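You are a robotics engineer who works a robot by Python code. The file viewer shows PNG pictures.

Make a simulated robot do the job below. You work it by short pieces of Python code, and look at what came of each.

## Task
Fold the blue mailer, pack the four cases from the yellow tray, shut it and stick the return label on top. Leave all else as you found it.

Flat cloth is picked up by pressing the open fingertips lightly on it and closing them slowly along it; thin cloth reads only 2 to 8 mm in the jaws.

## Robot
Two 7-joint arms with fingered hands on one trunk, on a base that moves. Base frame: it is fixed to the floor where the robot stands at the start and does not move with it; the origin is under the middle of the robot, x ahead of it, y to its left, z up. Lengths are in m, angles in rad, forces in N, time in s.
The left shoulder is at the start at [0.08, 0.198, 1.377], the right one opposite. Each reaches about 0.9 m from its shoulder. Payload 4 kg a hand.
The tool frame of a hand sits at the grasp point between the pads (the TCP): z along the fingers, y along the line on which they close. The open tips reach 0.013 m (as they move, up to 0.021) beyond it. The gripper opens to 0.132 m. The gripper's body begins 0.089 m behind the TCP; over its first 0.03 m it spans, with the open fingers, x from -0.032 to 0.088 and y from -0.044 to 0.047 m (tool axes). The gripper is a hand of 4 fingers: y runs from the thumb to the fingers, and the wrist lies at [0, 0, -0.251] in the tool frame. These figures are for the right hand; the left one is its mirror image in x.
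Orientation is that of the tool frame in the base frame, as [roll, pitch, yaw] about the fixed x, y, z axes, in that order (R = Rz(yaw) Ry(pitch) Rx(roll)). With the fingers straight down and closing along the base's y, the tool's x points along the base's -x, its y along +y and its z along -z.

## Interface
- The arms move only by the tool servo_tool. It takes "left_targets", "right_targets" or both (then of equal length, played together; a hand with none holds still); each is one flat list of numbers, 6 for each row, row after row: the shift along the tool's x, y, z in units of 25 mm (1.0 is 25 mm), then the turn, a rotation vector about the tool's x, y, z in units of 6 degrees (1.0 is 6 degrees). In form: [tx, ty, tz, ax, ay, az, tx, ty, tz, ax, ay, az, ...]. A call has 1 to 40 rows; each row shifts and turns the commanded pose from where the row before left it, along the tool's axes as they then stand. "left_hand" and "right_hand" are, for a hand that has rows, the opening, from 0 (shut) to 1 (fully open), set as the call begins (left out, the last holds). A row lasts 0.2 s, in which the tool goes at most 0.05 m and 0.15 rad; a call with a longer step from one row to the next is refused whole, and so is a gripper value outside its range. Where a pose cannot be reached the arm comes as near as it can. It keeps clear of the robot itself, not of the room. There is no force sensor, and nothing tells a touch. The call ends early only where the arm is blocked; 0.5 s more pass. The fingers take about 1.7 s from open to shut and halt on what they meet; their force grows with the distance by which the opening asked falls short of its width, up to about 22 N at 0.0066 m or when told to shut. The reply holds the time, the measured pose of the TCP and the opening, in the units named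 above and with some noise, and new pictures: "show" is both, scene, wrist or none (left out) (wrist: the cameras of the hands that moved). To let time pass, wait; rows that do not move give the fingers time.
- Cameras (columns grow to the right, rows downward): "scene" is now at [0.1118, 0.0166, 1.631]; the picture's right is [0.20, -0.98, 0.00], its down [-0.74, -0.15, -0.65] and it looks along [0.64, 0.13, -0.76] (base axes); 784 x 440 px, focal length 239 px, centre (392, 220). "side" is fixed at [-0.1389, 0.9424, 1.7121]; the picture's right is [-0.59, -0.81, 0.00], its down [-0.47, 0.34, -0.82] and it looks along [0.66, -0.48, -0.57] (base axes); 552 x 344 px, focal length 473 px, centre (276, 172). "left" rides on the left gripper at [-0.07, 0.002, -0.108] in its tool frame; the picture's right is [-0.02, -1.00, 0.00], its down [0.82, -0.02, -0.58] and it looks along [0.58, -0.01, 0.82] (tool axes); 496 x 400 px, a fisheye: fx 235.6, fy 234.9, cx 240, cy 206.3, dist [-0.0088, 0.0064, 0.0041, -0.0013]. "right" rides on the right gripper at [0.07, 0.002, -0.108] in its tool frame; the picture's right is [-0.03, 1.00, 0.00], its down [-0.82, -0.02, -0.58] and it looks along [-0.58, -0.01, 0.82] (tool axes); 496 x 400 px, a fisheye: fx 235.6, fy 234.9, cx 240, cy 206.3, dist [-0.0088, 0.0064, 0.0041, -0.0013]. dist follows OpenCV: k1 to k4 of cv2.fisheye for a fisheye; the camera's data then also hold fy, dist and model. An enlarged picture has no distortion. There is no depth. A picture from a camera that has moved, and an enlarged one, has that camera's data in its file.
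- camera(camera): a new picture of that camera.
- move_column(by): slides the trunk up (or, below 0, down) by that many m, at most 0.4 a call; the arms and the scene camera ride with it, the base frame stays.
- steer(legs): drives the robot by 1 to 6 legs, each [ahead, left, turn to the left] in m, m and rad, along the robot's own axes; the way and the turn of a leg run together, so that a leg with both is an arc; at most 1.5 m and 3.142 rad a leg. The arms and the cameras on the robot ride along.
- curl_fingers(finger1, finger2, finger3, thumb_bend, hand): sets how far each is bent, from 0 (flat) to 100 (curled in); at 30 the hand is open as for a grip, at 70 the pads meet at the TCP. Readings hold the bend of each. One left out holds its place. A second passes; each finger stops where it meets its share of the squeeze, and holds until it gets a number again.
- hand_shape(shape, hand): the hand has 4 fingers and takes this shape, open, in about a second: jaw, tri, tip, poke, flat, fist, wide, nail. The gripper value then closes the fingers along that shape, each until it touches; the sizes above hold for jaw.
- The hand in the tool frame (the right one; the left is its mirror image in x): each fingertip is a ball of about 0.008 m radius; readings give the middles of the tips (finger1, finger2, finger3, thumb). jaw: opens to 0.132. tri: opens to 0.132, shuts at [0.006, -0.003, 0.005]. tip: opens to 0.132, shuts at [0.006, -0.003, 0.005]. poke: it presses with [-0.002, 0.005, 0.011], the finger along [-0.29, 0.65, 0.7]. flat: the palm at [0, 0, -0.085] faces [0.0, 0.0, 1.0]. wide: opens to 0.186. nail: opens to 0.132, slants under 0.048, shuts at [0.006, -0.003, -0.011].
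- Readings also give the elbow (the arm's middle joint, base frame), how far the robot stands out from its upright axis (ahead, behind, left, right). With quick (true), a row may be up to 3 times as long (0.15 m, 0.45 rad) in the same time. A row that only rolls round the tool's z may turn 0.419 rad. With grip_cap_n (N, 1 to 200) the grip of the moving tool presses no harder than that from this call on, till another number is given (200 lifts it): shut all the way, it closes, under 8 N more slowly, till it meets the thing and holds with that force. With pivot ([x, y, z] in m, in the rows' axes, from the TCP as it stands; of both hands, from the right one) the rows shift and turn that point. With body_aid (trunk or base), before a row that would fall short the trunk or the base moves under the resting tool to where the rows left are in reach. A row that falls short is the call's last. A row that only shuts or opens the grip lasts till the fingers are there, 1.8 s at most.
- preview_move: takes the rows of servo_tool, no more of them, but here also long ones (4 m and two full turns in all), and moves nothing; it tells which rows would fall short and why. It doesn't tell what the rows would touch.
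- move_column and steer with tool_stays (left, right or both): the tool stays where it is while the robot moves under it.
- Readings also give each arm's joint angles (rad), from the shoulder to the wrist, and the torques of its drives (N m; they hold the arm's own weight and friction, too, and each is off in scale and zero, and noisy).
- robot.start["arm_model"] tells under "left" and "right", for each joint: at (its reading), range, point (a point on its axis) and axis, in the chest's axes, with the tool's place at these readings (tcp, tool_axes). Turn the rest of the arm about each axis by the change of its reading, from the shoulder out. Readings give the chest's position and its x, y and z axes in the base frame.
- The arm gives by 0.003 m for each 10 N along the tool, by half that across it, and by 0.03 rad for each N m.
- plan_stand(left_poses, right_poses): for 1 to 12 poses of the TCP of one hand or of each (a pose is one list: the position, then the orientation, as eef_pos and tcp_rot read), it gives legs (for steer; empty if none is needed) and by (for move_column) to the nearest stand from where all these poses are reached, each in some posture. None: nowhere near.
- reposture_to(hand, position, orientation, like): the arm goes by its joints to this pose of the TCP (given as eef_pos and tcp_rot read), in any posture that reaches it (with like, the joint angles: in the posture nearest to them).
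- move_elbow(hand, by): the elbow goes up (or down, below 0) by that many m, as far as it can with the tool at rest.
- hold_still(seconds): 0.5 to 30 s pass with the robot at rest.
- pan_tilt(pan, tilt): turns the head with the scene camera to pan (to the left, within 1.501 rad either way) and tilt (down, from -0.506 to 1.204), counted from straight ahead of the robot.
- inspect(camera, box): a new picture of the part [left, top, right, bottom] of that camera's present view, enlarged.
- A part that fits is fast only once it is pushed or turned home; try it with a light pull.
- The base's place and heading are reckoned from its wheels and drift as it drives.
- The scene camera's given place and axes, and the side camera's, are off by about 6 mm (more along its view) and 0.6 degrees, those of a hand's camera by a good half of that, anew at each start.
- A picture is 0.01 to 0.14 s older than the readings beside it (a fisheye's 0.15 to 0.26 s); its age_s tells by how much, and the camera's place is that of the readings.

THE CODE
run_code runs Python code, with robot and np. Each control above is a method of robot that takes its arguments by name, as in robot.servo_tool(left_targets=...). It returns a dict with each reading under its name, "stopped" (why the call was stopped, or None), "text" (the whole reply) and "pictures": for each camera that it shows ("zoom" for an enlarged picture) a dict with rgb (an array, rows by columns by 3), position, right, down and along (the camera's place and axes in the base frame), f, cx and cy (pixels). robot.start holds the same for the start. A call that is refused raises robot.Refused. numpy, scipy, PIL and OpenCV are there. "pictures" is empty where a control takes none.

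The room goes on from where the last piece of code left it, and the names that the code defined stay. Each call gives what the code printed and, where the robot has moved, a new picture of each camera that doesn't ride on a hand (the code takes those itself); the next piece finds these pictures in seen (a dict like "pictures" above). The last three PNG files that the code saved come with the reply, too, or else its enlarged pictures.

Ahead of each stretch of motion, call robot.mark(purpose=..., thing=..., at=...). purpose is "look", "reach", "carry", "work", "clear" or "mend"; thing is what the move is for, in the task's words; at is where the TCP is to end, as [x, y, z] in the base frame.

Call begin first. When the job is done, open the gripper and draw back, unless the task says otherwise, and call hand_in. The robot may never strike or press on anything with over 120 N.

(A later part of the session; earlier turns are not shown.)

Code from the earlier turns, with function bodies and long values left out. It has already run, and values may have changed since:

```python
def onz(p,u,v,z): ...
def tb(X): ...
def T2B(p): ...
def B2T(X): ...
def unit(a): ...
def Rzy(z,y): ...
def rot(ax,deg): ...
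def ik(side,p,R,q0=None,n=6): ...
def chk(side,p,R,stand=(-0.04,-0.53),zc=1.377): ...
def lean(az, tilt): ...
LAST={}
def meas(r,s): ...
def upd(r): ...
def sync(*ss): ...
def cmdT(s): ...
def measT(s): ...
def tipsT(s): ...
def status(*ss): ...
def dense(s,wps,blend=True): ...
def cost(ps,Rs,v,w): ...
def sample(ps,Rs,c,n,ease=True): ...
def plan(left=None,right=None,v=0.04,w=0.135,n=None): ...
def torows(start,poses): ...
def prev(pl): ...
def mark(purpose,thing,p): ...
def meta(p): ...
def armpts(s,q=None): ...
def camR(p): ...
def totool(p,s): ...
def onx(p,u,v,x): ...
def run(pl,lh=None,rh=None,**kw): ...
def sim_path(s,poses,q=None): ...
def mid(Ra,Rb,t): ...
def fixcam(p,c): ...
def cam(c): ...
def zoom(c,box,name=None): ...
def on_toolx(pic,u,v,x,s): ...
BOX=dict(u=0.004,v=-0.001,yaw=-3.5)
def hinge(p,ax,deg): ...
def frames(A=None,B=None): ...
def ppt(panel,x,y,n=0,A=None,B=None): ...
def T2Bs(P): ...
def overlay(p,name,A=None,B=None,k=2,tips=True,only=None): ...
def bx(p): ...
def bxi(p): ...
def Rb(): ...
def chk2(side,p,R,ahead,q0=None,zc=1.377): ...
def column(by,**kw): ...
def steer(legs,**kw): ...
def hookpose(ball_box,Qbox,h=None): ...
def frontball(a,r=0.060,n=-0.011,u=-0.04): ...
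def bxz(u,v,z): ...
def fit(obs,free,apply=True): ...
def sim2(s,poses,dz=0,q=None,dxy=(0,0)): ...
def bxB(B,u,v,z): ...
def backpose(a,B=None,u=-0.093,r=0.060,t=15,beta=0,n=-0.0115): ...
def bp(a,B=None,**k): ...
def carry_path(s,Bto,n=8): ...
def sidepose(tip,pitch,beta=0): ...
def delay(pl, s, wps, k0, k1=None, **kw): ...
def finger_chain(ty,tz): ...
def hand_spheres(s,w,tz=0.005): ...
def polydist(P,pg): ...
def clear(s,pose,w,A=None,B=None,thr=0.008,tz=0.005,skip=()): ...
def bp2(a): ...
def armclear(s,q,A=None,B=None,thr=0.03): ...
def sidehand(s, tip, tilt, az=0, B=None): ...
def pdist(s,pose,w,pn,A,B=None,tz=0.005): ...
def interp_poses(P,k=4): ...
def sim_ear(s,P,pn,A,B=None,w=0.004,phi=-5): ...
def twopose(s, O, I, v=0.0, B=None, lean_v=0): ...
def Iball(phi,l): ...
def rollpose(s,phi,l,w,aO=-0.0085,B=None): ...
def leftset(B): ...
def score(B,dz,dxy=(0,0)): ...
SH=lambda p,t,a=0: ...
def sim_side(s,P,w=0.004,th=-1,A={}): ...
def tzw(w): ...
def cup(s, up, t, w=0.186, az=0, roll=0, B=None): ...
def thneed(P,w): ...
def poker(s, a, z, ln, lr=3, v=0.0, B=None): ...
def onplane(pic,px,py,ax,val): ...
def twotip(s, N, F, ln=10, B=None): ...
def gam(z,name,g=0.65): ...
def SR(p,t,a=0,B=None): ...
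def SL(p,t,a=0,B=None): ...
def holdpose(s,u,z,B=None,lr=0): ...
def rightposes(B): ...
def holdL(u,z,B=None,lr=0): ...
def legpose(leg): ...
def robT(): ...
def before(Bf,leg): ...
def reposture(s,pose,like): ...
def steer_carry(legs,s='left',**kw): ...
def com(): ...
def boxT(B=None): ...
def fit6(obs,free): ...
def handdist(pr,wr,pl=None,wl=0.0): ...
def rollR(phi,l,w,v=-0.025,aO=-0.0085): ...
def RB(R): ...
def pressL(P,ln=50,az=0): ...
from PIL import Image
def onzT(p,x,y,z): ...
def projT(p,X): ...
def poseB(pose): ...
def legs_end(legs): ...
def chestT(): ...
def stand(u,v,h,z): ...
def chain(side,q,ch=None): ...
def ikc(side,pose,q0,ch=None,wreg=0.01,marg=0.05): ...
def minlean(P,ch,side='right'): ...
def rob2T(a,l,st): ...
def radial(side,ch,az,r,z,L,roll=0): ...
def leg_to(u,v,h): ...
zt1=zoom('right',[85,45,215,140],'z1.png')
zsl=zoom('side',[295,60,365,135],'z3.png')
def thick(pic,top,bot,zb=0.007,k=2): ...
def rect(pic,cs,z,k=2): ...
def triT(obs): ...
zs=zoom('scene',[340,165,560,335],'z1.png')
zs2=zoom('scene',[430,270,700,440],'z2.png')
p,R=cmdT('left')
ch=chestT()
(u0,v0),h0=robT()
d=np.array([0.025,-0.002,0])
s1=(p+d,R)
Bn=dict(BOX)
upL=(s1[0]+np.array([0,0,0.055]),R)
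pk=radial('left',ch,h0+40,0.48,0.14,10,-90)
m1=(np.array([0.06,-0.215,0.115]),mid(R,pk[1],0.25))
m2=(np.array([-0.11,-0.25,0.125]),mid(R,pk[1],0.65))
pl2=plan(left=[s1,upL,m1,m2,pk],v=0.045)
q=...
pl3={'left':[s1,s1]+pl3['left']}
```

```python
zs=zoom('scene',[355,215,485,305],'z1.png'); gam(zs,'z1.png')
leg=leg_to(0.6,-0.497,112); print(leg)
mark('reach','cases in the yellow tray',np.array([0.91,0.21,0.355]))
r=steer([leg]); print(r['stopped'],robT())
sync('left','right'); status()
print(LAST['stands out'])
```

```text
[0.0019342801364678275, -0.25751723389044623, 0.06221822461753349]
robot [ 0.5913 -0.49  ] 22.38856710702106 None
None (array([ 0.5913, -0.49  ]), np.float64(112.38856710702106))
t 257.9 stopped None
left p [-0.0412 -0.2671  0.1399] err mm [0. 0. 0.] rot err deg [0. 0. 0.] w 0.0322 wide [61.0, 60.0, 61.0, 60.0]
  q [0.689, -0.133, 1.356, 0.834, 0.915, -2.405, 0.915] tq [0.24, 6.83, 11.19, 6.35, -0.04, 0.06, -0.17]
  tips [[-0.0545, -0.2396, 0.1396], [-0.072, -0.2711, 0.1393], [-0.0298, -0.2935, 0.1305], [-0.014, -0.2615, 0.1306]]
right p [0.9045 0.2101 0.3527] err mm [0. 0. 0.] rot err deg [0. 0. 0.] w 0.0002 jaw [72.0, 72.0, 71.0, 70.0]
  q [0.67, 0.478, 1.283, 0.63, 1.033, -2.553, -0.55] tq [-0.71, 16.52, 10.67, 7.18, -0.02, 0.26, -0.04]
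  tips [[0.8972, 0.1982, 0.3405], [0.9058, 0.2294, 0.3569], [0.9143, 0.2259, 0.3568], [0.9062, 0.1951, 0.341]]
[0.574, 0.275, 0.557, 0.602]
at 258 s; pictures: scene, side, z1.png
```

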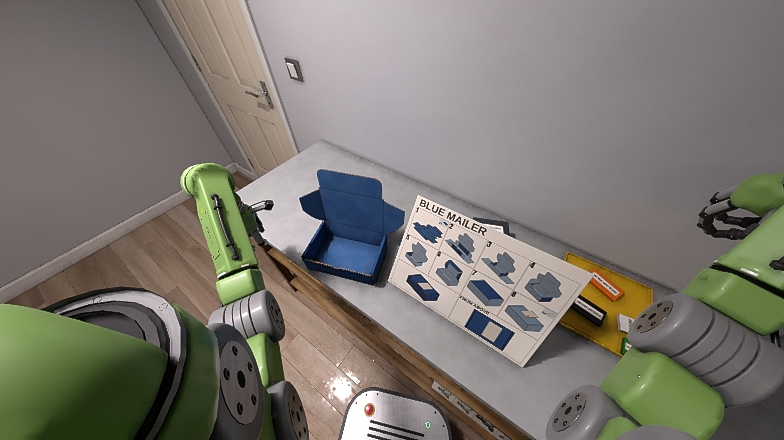

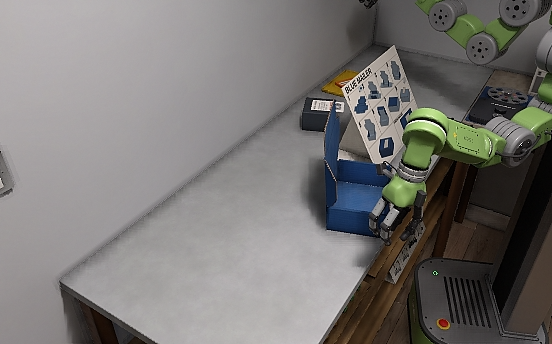

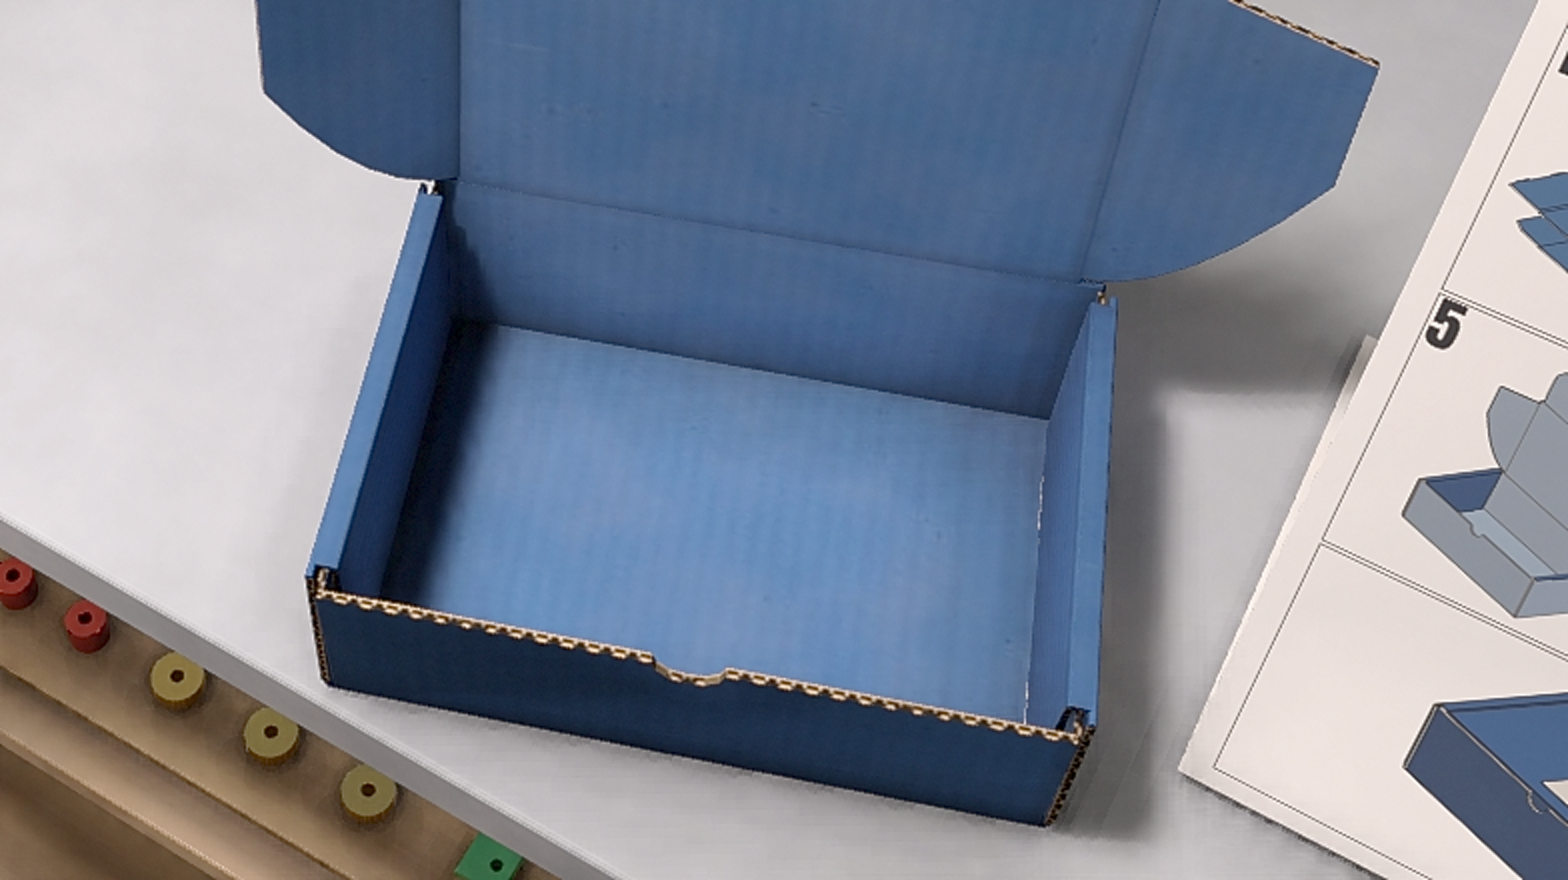

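```python
pr=cam('right')
x,y=projT(pr,[0.91,0.19,0.01]); print(x,y)
zt2=zoom('right',[x-85,max(0,y-75),x+85,y+75],'z1.png'); gam(zt2,'z1.png',0.55)
zt3=zoom('scene',[545,245,675,365],'z2.png'); gam(zt3,'z2.png',0.6)
zs=zoom('scene',[280,160,430,295],'z3.png'); overlay(zs,'o3.png',k=2)
```

```text
232.38556375854174 11.057817930288309
at 258 s; pictures: z2.png, z3.png, o3.png
```

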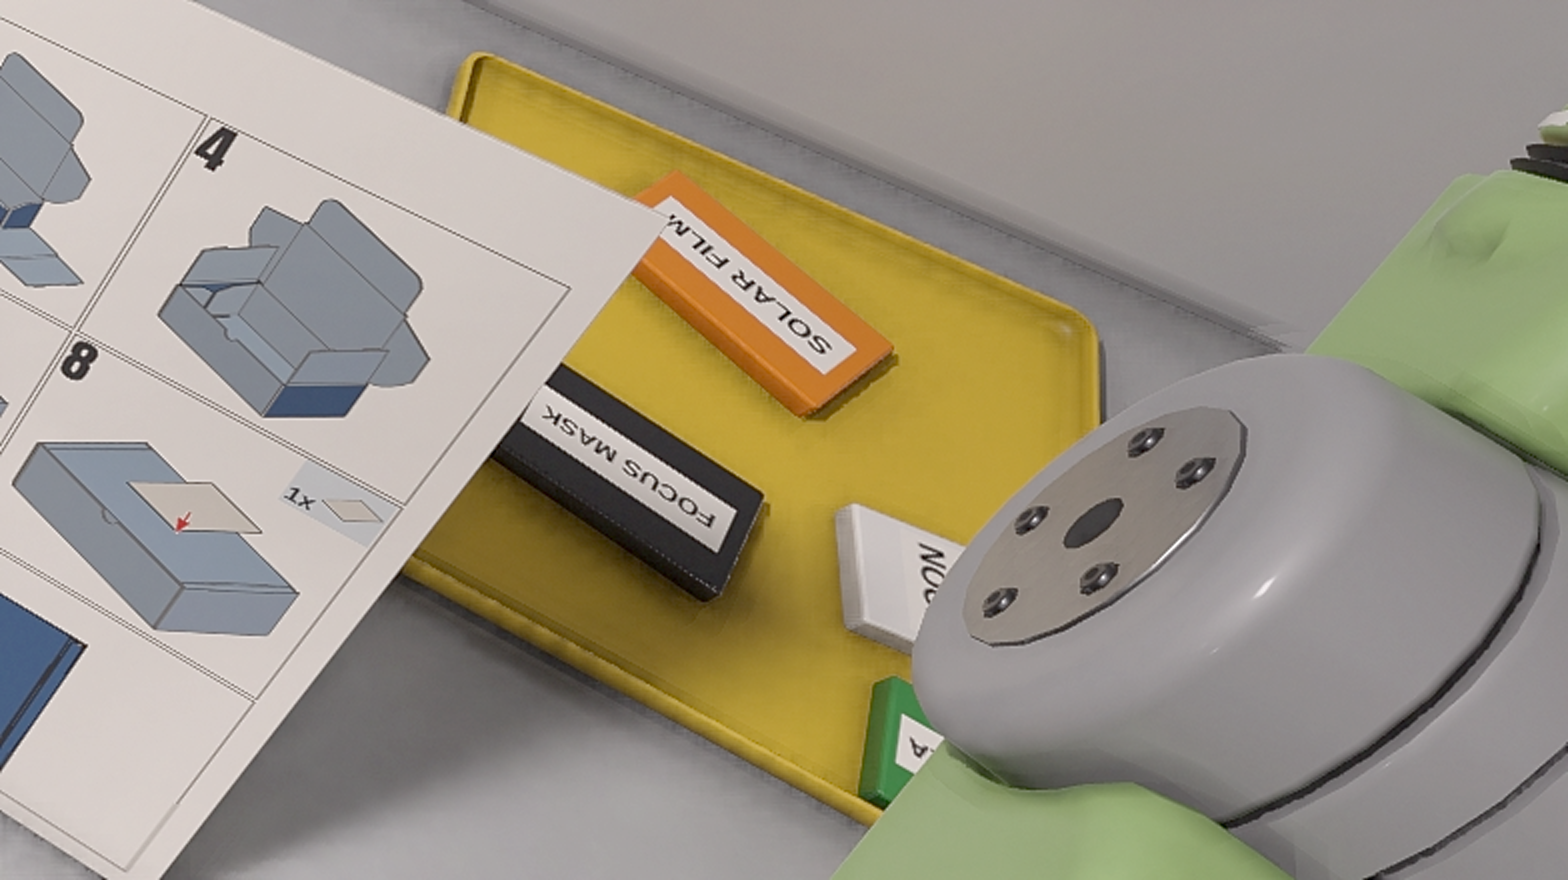

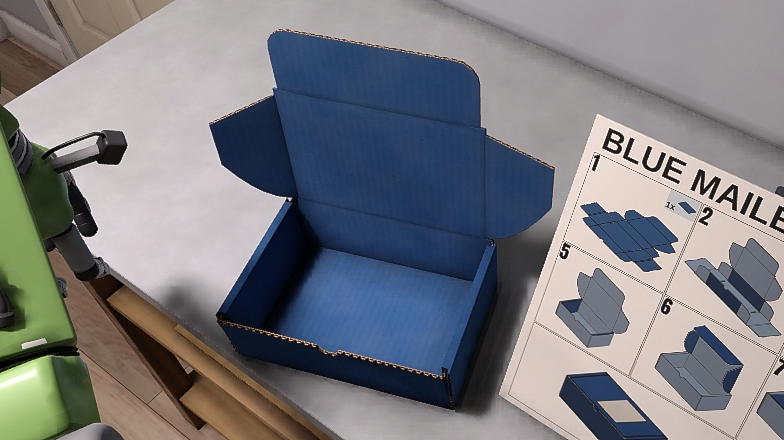

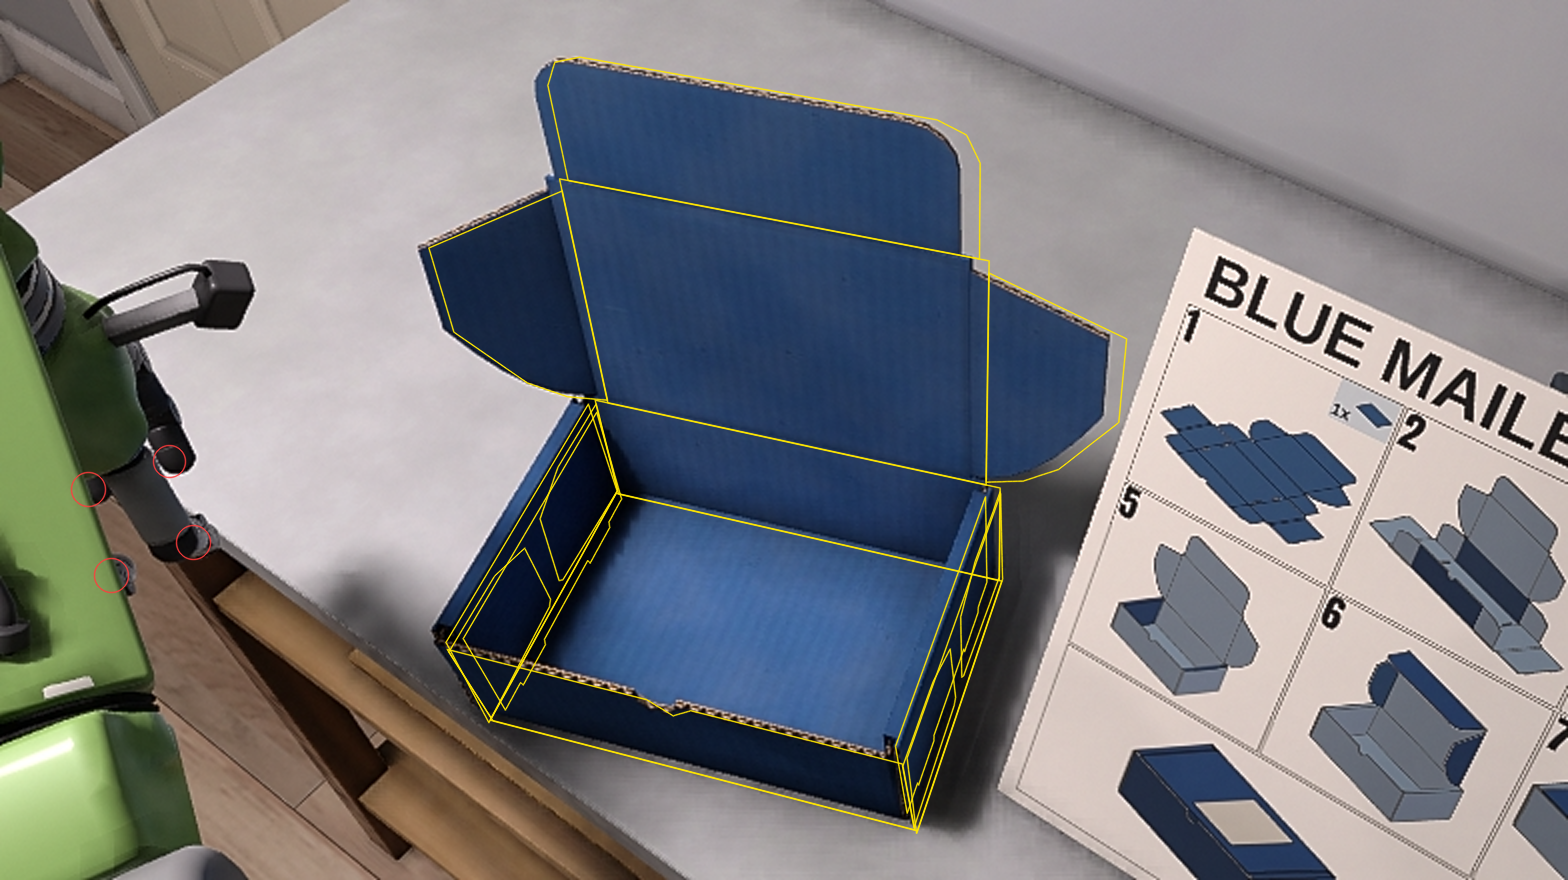

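```python
BOX['u']-=0.006; BOX['v']+=0.002
print('orange',[np.round(onzT(zt3,x/2,y/2,0.016),4) for x,y in [(677,172),(893,346),(806,404)]])
print('orange h',[np.round(onzT(zt1,x/2,y/2,0.016),4) for x,y in [(936,847),(712,825),(689,714)]])
print('black',[np.round(onzT(zt3,x/2,y/2,0.016),4) for x,y in [(765,496),(714,586)]],[np.round(onzT(zt1,x/2,y/2,0.016),4) for x,y in [(629,577),(543,406)]])
print('thick',thick(zt3,(806,404),(802,416)),thick(zt3,(714,586),(706,601)),thick(zt3,(861,622),(847,630)),thick(zt3,(885,790),(863,797)))
print('card top R',onzT(zt3,668/2,215/2,0.265))
ch=chestT(); print(ch[0])
def vert(yaw,L=0,az=0):
    d=np.array([np.cos(np.radians(az)),np.sin(np.radians(az)),0])
    R0=Rzy(np.array([0,0,-1.]),np.array([np.cos(np.radians(yaw)),np.sin(np.radians(yaw)),0]))
    return rot(np.cross(d,[0,0,1.]),L)@R0 if L else R0
print(vert(152,10,90)[:,2])
for dz in (-0.06,-0.09,-0.12):
    c2=(ch[0]+[0,0,dz],ch[1])
    for P in [(np.array([0.902,0.258,0.02]),vert(152)),(np.array([0.902,0.258,0.10]),vert(152)),(bx([0.02,0.035,0.02]),vert(198)),(bx([0.02,-0.03,0.02]),vert(198)),(np.array([0.98,0.08,0.02]),vert(175))]:
        q,e,an=ikc('right',P,[0.7,1.2,0.3,0.3,0.7,-2.0,-0.8],c2,marg=0.02); print(dz,np.round(P[0],3),np.round(q,2),round(e,4),round(an,1))
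```

```text
orange [array([0.877 , 0.3039, 0.016 ]), array([0.9599, 0.2604, 0.016 ]), array([0.9308, 0.2112, 0.016 ])]
orange h [array([0.8722, 0.3055, 0.016 ]), array([0.9576, 0.2595, 0.016 ]), array([0.9317, 0.2115, 0.016 ])]
black [array([0.9192, 0.1586, 0.016 ]), array([0.9051, 0.1082, 0.016 ])] [array([0.9162, 0.1592, 0.016 ]), array([0.9041, 0.1062, 0.016 ])]
thick 0.006000000000000001 0.009000000000000001 0.008 0.011000000000000003
card top R [0.7559 0.0393 0.265 ]
[ 0.5931 -0.4923  0.4669]
[ 0.      0.1736 -0.9848]
-0.06 [0.902 0.258 0.02 ] [ 0.64  1.06  0.21  0.3   0.61 -1.9  -0.72] 0.0 0.0
-0.06 [0.902 0.258 0.1  ] [ 0.64  1.04  0.46  0.21  0.72 -2.11 -0.61] 0.0 0.0
-0.06 [ 0.178 -0.071  0.028] [-0.73  1.22  0.06  0.23  0.57 -1.82 -0.19] 0.0 0.0
-0.06 [ 0.198 -0.133  0.028] [-0.81  0.71  0.72  0.23  0.68 -2.03 -0.  ] 0.0 0.0
-0.06 [0.98 0.08 0.02] [ 0.89  0.13  0.96  0.86  1.01 -2.53 -0.98] 0.0 0.0
-0.09 [0.902 0.258 0.02 ] [ 0.64  1.03  0.32  0.28  0.66 -2.   -0.67] 0.0 0.0
-0.09 [0.902 0.258 0.1  ] [ 0.64  1.08  0.51  0.15  0.75 -2.16 -0.58] 0.0 0.0
-0.09 [ 0.178 -0.071  0.028] [-0.73  1.17  0.23  0.16  0.61 -1.9  -0.15] 0.0 0.0
-0.09 [ 0.198 -0.133  0.028] [-0.81  0.72  0.81  0.15  0.7  -2.07  0.02] 0.0 0.0
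-0.09 [0.98 0.08 0.02] [ 0.89  0.11  1.12  0.73  1.04 -2.57 -0.94] 0.0 0.0
-0.12 [0.902 0.258 0.02 ] [ 0.64  1.03  0.41  0.24  0.7  -2.07 -0.63] 0.0 0.0
-0.12 [0.902 0.258 0.1  ] [ 0.64  1.14  0.54  0.08  0.77 -2.19 -0.57] 0.0 0.0
-0.12 [ 0.178 -0.071  0.028] [-0.73  1.17  0.33  0.1   0.64 -1.96 -0.12] 0.0 0.0
-0.12 [ 0.198 -0.133  0.028] [-0.81  0.76  0.89  0.05  0.72 -2.11  0.04] 0.0 0.0
-0.12 [0.98 0.08 0.02] [ 0.89  0.11  1.28  0.59  1.06 -2.6  -0.92] 0.0 0.0
at 258 s; pictures: none, as the robot has not moved
```

```python
mark('reach','orange case (SOLAR FILM)',np.array([0.904,0.258,0.02]))
r=column(-0.06)
sync('left','right'); status('right')
pg=(np.array([0.904,0.256,0.085]),vert(152))
pl=plan(right=[pg],v=0.045)
t=prev(pl); print(t[:60],len(pl['right']))
if t.startswith('every'):
    r=run(pl,rh=0.88)
    status('right')
    p,R=measT('right'); print([np.round(R.T@(np.array(t)-p),4) for t in tipsT('right')])
    pr=cam('right'); Image.fromarray(pr['rgb']).save('r.png')
    x,y=projT(pr,[0.904,0.258,0.016])
    zc=zoom('right',[x-90,max(0,y-80),x+90,y+80],'z1.png'); gam(zc,'z1.png',0.7)
```

```text
t 259.2 stopped None
right p [0.9023 0.21   0.2957] err mm [0. 0. 0.] rot err deg [0. 0. 0.] w 0.0002 jaw [72.0, 72.0, 71.0, 70.0]
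  q [0.67, 0.475, 1.283, 0.635, 1.033, -2.552, -0.552] tq [-0.51, 16.18, 10.3, 7.38, -0.11, 0.33, -0.06]
  tips [[0.895, 0.1981, 0.2835], [0.9035, 0.2293, 0.2999], [0.912, 0.2258, 0.2998], [0.904, 0.195, 0.284]]
every row is in reach
right fingertips at the last pose, as  6
t 260.8 stopped None
right p [0.905  0.2547 0.0842] err mm [ 1.  -1.3 -0.8] rot err deg [-0.1  0.2 -0. ] w 0.1159 jaw [35.0, 35.0, 35.0, 35.0]
  q [0.653, 1.014, 0.4, 0.314, 0.745, -2.142, -0.602] tq [-0.21, 21.51, 11.88, 8.11, 0.03, -0.07, 0.02]
  tips [[0.8377, 0.2706, 0.0779], [0.8554, 0.3009, 0.0794], [0.9713, 0.2385, 0.0788], [0.9555, 0.2067, 0.079]]
[array([0.0176, 0.0669, 0.0065]), array([-0.0175,  0.0655,  0.0049]), array([-0.0168, -0.0661,  0.0052]), array([ 0.0187, -0.0671,  0.0051])]
at 261 s; pictures: scene, side, r.png, z1.png
```

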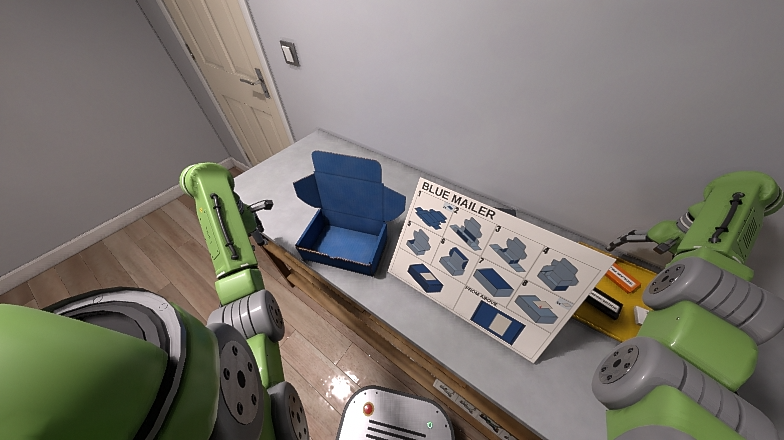

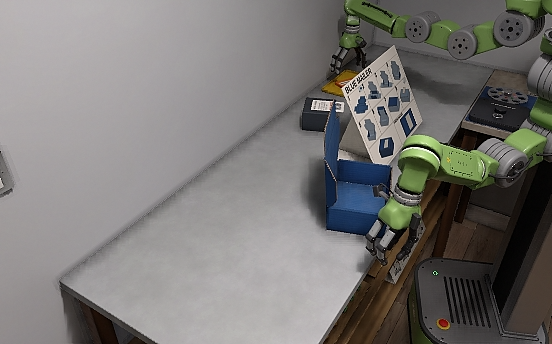

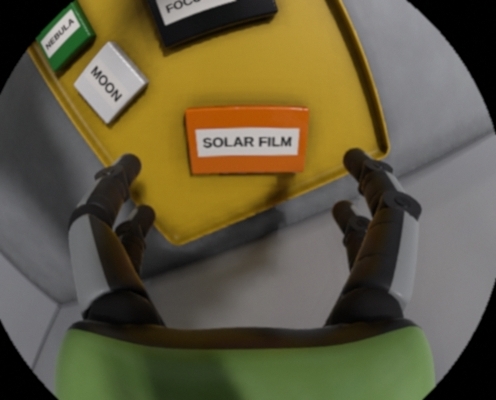

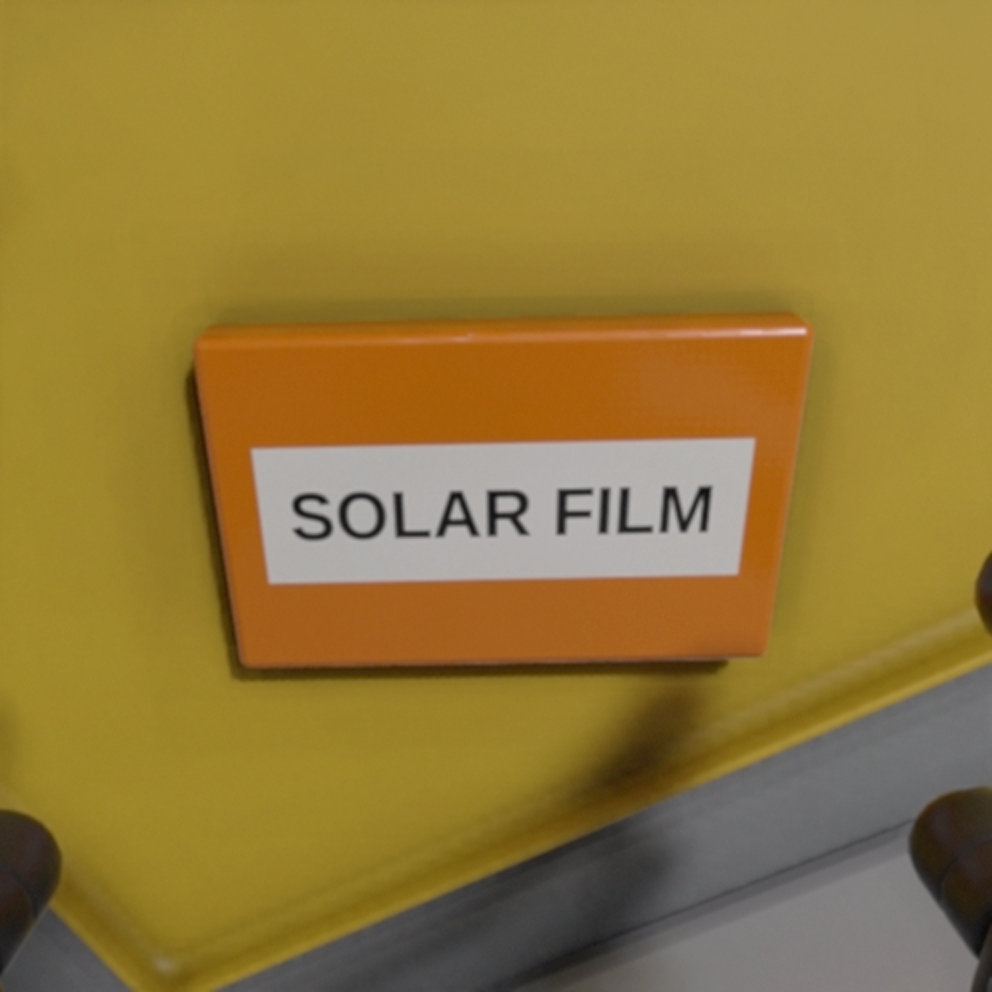

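```python
cs=[(195,347),(815,330),(767,655),(242,668)]
for z in (0.014,0.017,0.02): print(z,rect(zc,cs,z))
print(triT([(zc,767/2,655/2),(zt3,677/2,172/2)]),triT([(zc,242/2,668/2),(zt3,893/2,346/2)]),triT([(zc,195/2,347/2),(zt3,806/2,404/2)]))
print(triT([(zc,767/2,655/2),(zt1,936/2,847/2)]),triT([(zc,242/2,668/2),(zt1,712/2,825/2)]))
print(thick(zc,(195,347),(207,326)),thick(zc,(812,332),(800,314)))
zg=zoom('right',[25,0,155,130],'z1.png'); gam(zg,'z1.png',0.55)
```

```text
0.014 {'c': array([0.8991, 0.2536]), 'l1': np.float64(0.0977), 'a1': np.float64(151.9), 'l2': np.float64(0.0563), 'a2': np.float64(61.6)}
0.017 {'c': array([0.8986, 0.2526]), 'l1': np.float64(0.0961), 'a1': np.float64(151.9), 'l2': np.float64(0.0554), 'a2': np.float64(61.6)}
0.02 {'c': array([0.8982, 0.2516]), 'l1': np.float64(0.0945), 'a1': np.float64(151.9), 'l2': np.float64(0.0545), 'a2': np.float64(61.6)}
(array([0.87  , 0.2912, 0.0298]), array([0.0009, 0.0009])) (array([0.9522, 0.2512, 0.0257]), array([0.0016, 0.0016])) (array([0.9263, 0.2052, 0.023 ]), array([0.0005, 0.0005]))
(array([0.8688, 0.2979, 0.0232]), array([0.0018, 0.0018])) (array([0.9479, 0.2499, 0.0306]), array([0.0004, 0.0004]))
0.0125 0.010000000000000002
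at 261 s; pictures: z1.png
```

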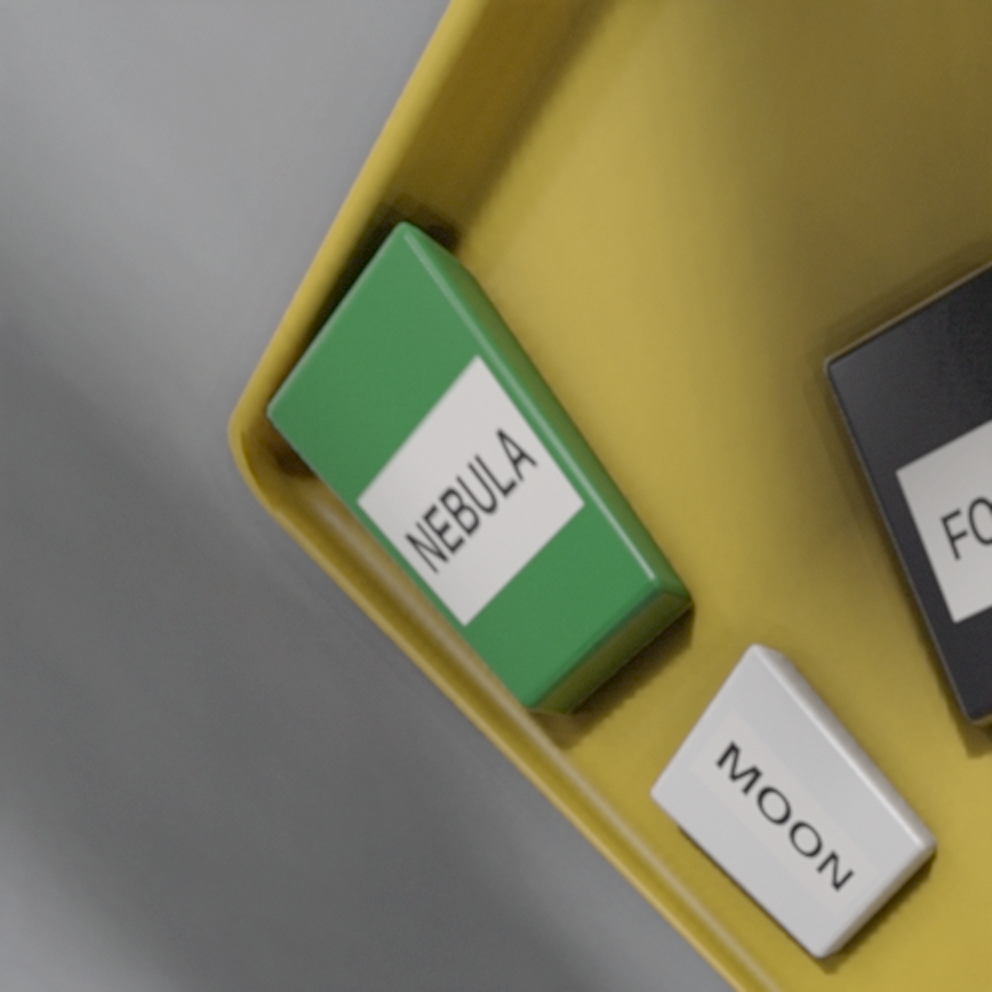

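```python
print([np.round(projT(pr,t),1) for t in tipsT('right')])
g=np.array([0.899,0.2555])
pl={'right':[(np.r_[g,z],vert(152)) for z in (0.06,0.038,0.026,0.020)]}
r=run(pl)
status('right')
pr=cam('right'); Image.fromarray(pr['rgb']).save('r.png')
```

```text
[array([356.8, 158.7]), array([344.2, 208.7]), array([143.2, 211.9]), array([127.6, 163.3])]
t 262.1 stopped None
right p [0.8999 0.2548 0.0215] err mm [ 0.9 -0.7  1.5] rot err deg [ 0.3  0.  -0.2] w 0.1159 jaw [35.0, 35.0, 35.0, 35.0]
  q [0.642, 1.002, 0.258, 0.354, 0.644, -1.962, -0.693] tq [-0.76, 18.26, 9.36, 6.22, 0.17, -0.13, 0.05]
  tips [[0.834, 0.2701, 0.0166], [0.8504, 0.3012, 0.0168], [0.9661, 0.2384, 0.0162], [0.9502, 0.2067, 0.0162]]
at 262 s; pictures: scene, side, r.png
```

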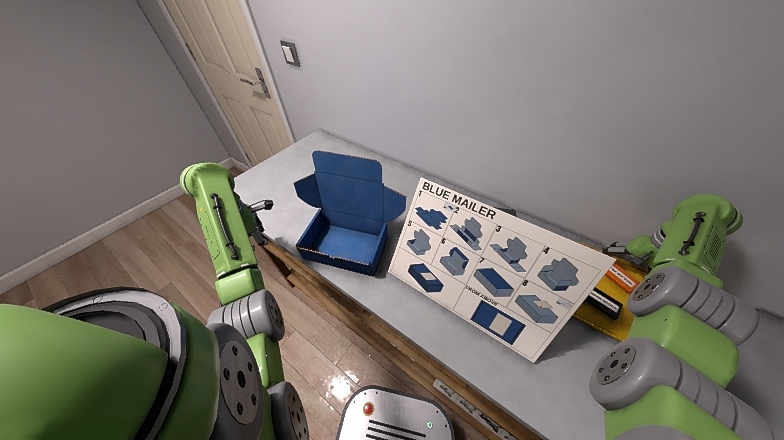

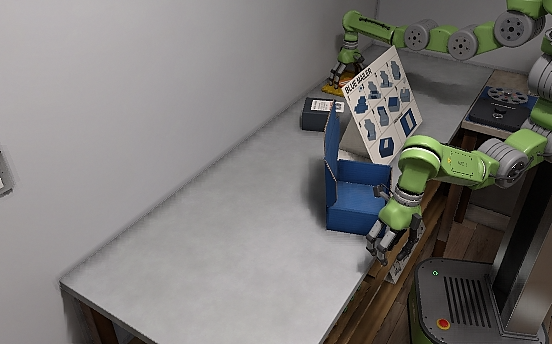

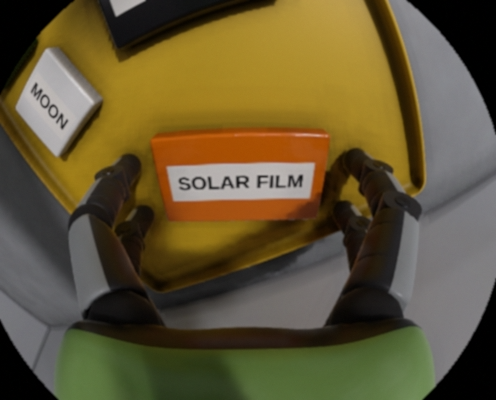

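```python
r=run({'right':[cmdT('right')]},rh=0.0,grip_cap_n=10)
status('right')
def d_card(P):
    # distance to the card's face slab and rear leg
    u=np.clip(P[0],0.336,0.757); best=9
    for a,b in [((-0.106,0.005),(0.044,0.267)),((0.044,0.267),(0.085,0.005))]:
        a=np.array(a);b=np.array(b);x=np.array(P[1:]);t=np.clip((x-a)@(b-a)/((b-a)@(b-a)),0,1)
        best=min(best,np.hypot(P[0]-u,np.linalg.norm(x-a-t*(b-a))))
    return best
def bodypts(side,q,w,ch=None):
    pts,ax,p,R=chain(side,q,ch); out=[]
    for i,j,rad,nm in [(1,2,0.065,'l1'),(2,3,0.06,'l2'),(3,4,0.055,'l3'),(4,5,0.05,'fore'),(5,6,0.05,'wrist')]:
        for t in np.linspace(0,1,6): out.append((pts[i]*(1-t)+pts[j]*t,rad,nm))
    sx=1 if side=='right' else -1
    for z in (-0.11,-0.14,-0.17): out.append((p+R@[0,0,z],0.047,'body'))
    out.append((p+R@[sx*0.07,0,-0.108],0.022,'cam'))
    for x in (-0.018,0.018):
        for s in (-1,1):
            out.append((p+R@[x,s*(w/2+0.008),0.005],0.009,'tip')); out.append((p+R@[x,s*(0.04+w*0.22),-0.04],0.012,'knuckle'))
    return out
def checkpath(side,poses,w,q=None,show=False,ch=None,box=True):
    q=LAST[side+'_joint angles'] if q is None else q; res=[]
    for P in poses:
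        q,e,an=ikc(side,P,q,ch,marg=0.02)
        bp=bodypts(side,q,w,ch)
        dc=min((d_card(p)-rad,nm) for p,rad,nm in bp)
        dt=min([(p[2]-rad-0.005,nm) for p,rad,nm in bp if p[1]>-0.235-rad and nm!='tip']+[(9,'')])
        print(np.round(P[0],3),np.round(q,2) if show else '',round(e*1000),'card',round(dc[0]*1000),dc[1],'table',round(dt[0]*1000),dt[1],clear(side,P,w,thr=0.012) if box else '')
    return q
SH_=chain('right',LAST['right_joint angles'])[0][0][:2]
def polar(az,r,z,L,yaw):
    return (np.r_[SH_+r*np.array([np.cos(np.radians(az)),np.sin(np.radians(az))]),z],vert(yaw,L,az))
def azr(P):
    d=np.array(P[:2])-SH_; return np.degrees(np.arctan2(d[1],d[0])),np.linalg.norm(d)
print(SH_,azr(g),azr(bx([0.02,0.032,0])),azr(bx([0.02,-0.028,0])))
def over(g,yaw0,Pb,yaw1):
    a0,r0=azr(g); a1,r1=azr(Pb); Y=lambda t: yaw0+(yaw1-yaw0)*t
    return [(np.r_[g,0.06],vert(yaw0)), polar(a0+1,0.5*r0+0.3,0.17,10,Y(0.02)), polar(max(a0+6,82),0.585,0.285,22,Y(0.1)), polar(97,0.575,0.335,27,Y(0.25)),
      polar(115,0.565,0.345,28,Y(0.45)),polar(133,0.545,0.345,31,Y(0.67)),polar(148,0.53,0.31,30,Y(0.85)),polar(158,0.55,0.22,17,Y(1)),(np.r_[Pb[:2]+0.015*np.array([0.6,-0.8]),0.135],vert(yaw1,3,158))]
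Pb=bx([0.02,0.031,0]); yb=180+BOX['yaw']
wp=over(g,152,Pb,yb)
pl=plan(right=wp,v=0.049)
print(prev(pl)[:60],len(pl['right']))
q=checkpath('right',pl['right']+[(np.r_[Pb[:2],z],vert(yb)) for z in (0.09,0.05,0.022)],0.11)
```

```text
t 262.8 stopped None
right p [0.8996 0.2547 0.0217] err mm [ 0.6 -0.8  1.7] rot err deg [ 0.3  0.  -0.2] w 0.1062 jaw [38.0, 38.0, 38.0, 37.0]
  q [0.642, 1.0, 0.258, 0.356, 0.644, -1.962, -0.691] tq [-0.31, 18.0, 9.63, 6.47, 0.03, 0.03, -0.04]
  tips [[0.8379, 0.2675, 0.0164], [0.8554, 0.299, 0.017], [0.9605, 0.2426, 0.0163], [0.9449, 0.2102, 0.0161]]
[ 0.7454 -0.3461] (np.float64(75.67709003822287), np.float64(0.6208780139563653)) (np.float64(154.38081694994668), np.float64(0.6285116776036418)) (np.float64(158.5902766245118), np.float64(0.5884547068647659))
every row is in reach
right fingertips at the last pose, as  26
[0.899 0.256 0.046]  0 card 33 l3 table 69 knuckle {}
[0.895 0.253 0.093]  0 card 34 l3 table 114 knuckle {}
[0.89  0.25  0.139]  0 card 38 l3 table 158 knuckle {}
[0.879 0.246 0.184]  0 card 45 l3 table 200 knuckle {}
[0.857 0.241 0.226]  0 card 53 l3 table 196 l1 {}
[0.836 0.235 0.268]  0 card 67 l3 table 192 l1 {}
[0.801 0.232 0.294]  0 card 76 l3 table 190 l1 {}
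[0.756 0.229 0.308]  0 card 83 l3 table 189 l1 {}
[0.712 0.227 0.323]  0 card 92 l3 table 189 l1 {}
[0.667 0.222 0.335]  0 card 101 l3 table 190 l1 {}
[0.622 0.206 0.338]  0 card 107 l3 table 188 l1 {}
[0.578 0.191 0.341]  0 card 114 l3 table 187 l1 {}
[0.534 0.175 0.343]  0 card 113 tip table 187 l1 {}
[0.493 0.154 0.345]  0 card 96 tip table 185 l1 {}
[0.457 0.123 0.345]  0 card 72 tip table 181 l1 {}
[0.421 0.093 0.345]  0 card 52 tip table 178 l1 {}
[0.385 0.062 0.345]  0 card 38 tip table 201 l2 {}
[0.357 0.026 0.337]  0 card 35 tip table 197 l2 {}
[ 0.331 -0.012  0.326]  0 card 38 tip table 210 l2 {}
[ 0.306 -0.05   0.315]  0 card 57 tip table 205 l2 {}
[ 0.283 -0.081  0.291]  0 card 72 tip table 217 l2 {}
[ 0.261 -0.108  0.259]  0 card 81 tip table 216 l2 {}
[ 0.24  -0.135  0.226]  0 card 95 tip table 216 l2 {}
[ 0.219 -0.122  0.191]  0 card 84 tip table 200 knuckle {}
[ 0.199 -0.1    0.155]  0 card 80 tip table 171 knuckle {}
[ 0.188 -0.087  0.135]  0 card 84 tip table 155 knuckle {}
[ 0.179 -0.075  0.09 ]  0 card 83 tip table 113 knuckle {}
[ 0.179 -0.075  0.05 ]  0 card 79 knuckle table 73 knuckle {'lid': ('block', 9), 's2R': ('cam-f2', 7)}
[ 0.179 -0.075  0.022]  0 card 78 knuckle table 45 knuckle {'table': ('cam+tip', 4), 'base': ('cam+tip', 1), 'lid': ('block', 6), 'tuck': ('wrist', 10), 's2R': ('cam-f2', 7)}
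at 263 s; pictures: scene, side
```

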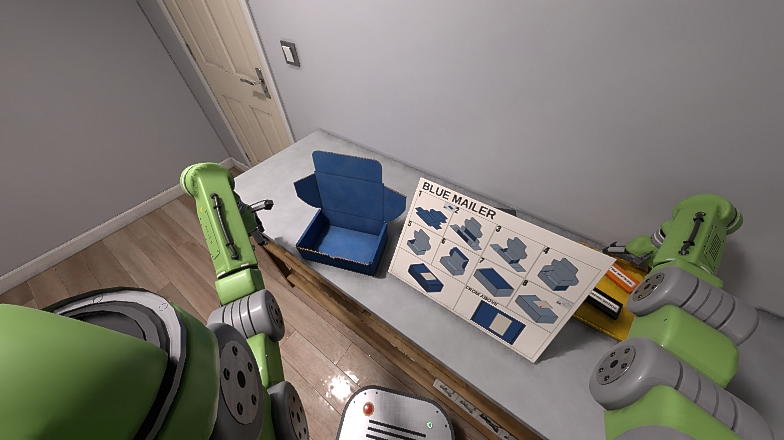

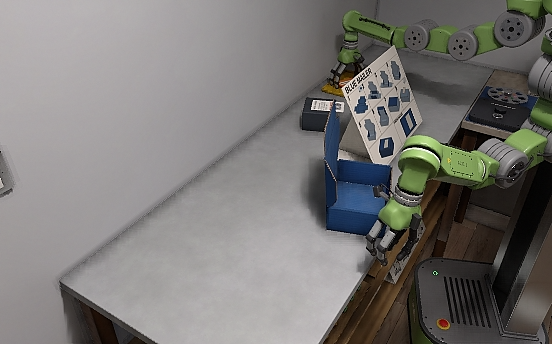

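```python
zc=zoom('right',[100,90,390,260],'z1.png'); gam(zc,'z1.png',0.7)
```

```text
at 263 s; pictures: z1.png
```

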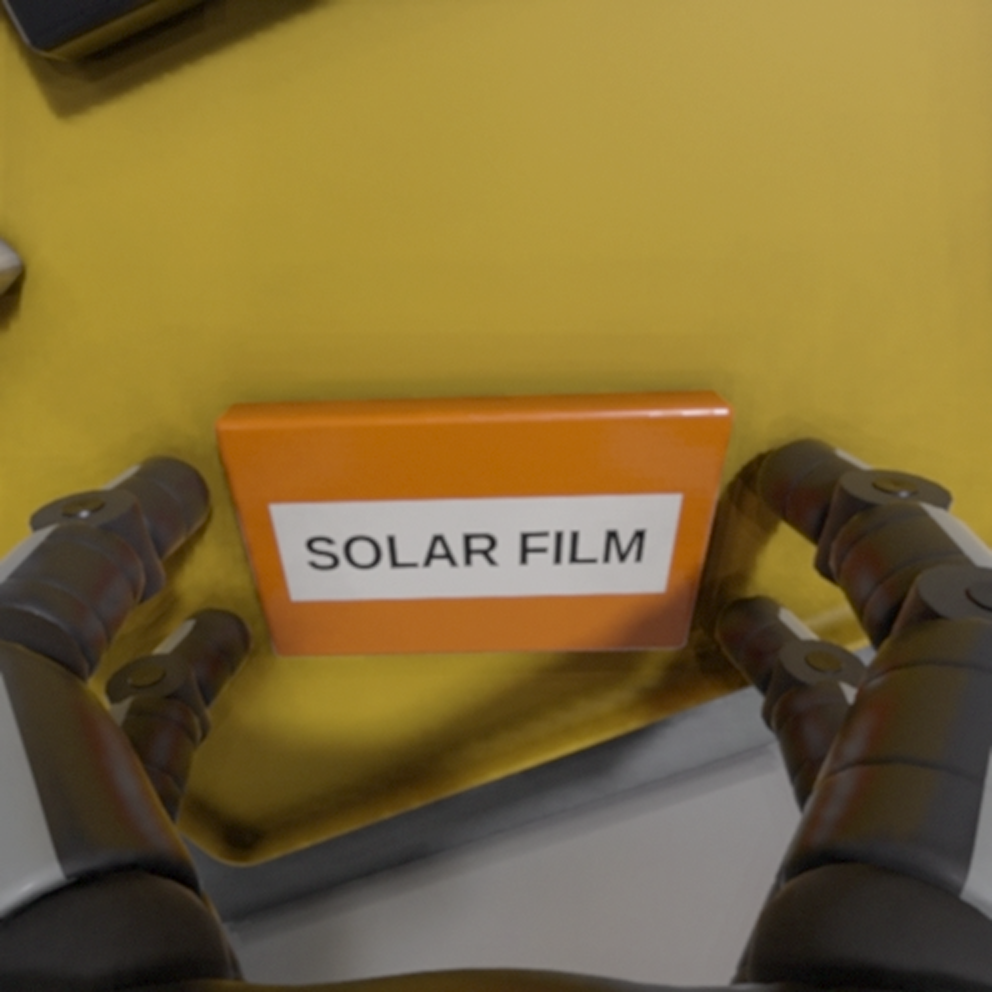

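```python
cs=[(218,427),(733,414),(683,646),(274,656)]
for z in (0.017,0.019,0.021): print(z,rect(zc,cs,z))
print(thick(zc,(218,427),(232,405),0.0085),thick(zc,(733,414),(715,392),0.0085))
g=np.array([0.8975,0.2535])
r=run({'right':[(np.r_[g,0.0228],vert(152))]*4},rh=0.0,grip_cap_n=12)
status('right')
```

```text
0.017 {'c': array([0.8995, 0.2539]), 'l1': np.float64(0.0977), 'a1': np.float64(151.9), 'l2': np.float64(0.0559), 'a2': np.float64(61.3)}
0.019 {'c': array([0.8989, 0.2529]), 'l1': np.float64(0.096), 'a1': np.float64(151.9), 'l2': np.float64(0.055), 'a2': np.float64(61.3)}
0.021 {'c': array([0.8984, 0.2519]), 'l1': np.float64(0.0944), 'a1': np.float64(151.9), 'l2': np.float64(0.054), 'a2': np.float64(61.3)}
0.011 0.012
t 264.1 stopped None
right p [0.8974 0.2537 0.0237] err mm [-0.1  0.2  0.9] rot err deg [ 0.2  0.1 -0.2] w 0.09 jaw [43.0, 43.0, 43.0, 42.0]
  q [0.642, 0.972, 0.293, 0.361, 0.658, -1.984, -0.679] tq [-0.01, 20.16, 10.47, 6.84, -0.08, -0.06, -0.04]
  tips [[0.8434, 0.2628, 0.0193], [0.8599, 0.2946, 0.0184], [0.9523, 0.2449, 0.0192], [0.9367, 0.2127, 0.0189]]
at 264 s; pictures: scene, side
```

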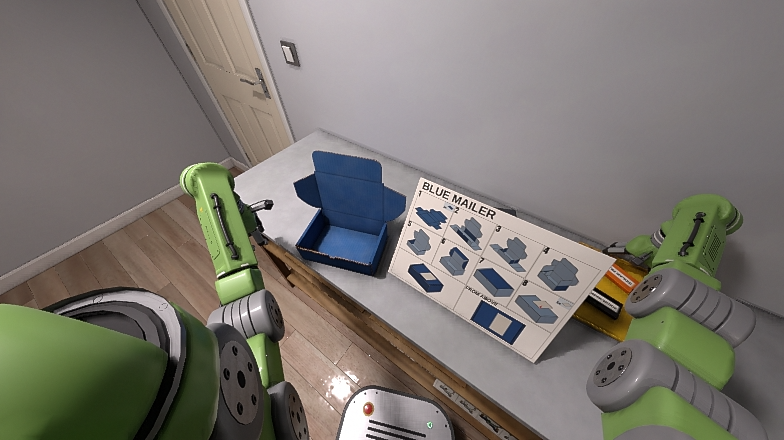

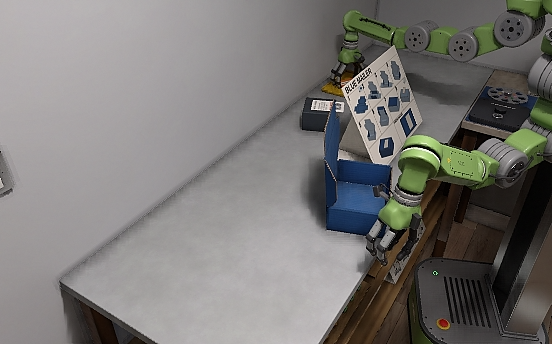

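```python
Pb=bx([0.012,0.028,0])
mark('carry','orange case (SOLAR FILM)',np.r_[Pb[:2],0.023])
r=run({'right':[(np.r_[g,z],vert(152)) for z in (0.032,0.05)]})
status('right')
zc=zoom('right',[100,90,390,260],'z1.png'); gam(zc,'z1.png',0.7)
```

```text
t 265.0 stopped None
right p [0.8985 0.2537 0.047 ] err mm [ 1.   0.2 -3. ] rot err deg [ 0.2  0.1 -0.2] w 0.0888 jaw [43.0, 43.0, 43.0, 43.0]
  q [0.642, 0.956, 0.377, 0.347, 0.7, -2.061, -0.637] tq [-0.78, 21.13, 11.96, 7.76, -0.14, 0.09, -0.05]
  tips [[0.8445, 0.2628, 0.0426], [0.861, 0.2946, 0.0417], [0.9534, 0.2449, 0.0425], [0.9362, 0.2126, 0.0422]]
at 265 s; pictures: scene, side, z1.png
```

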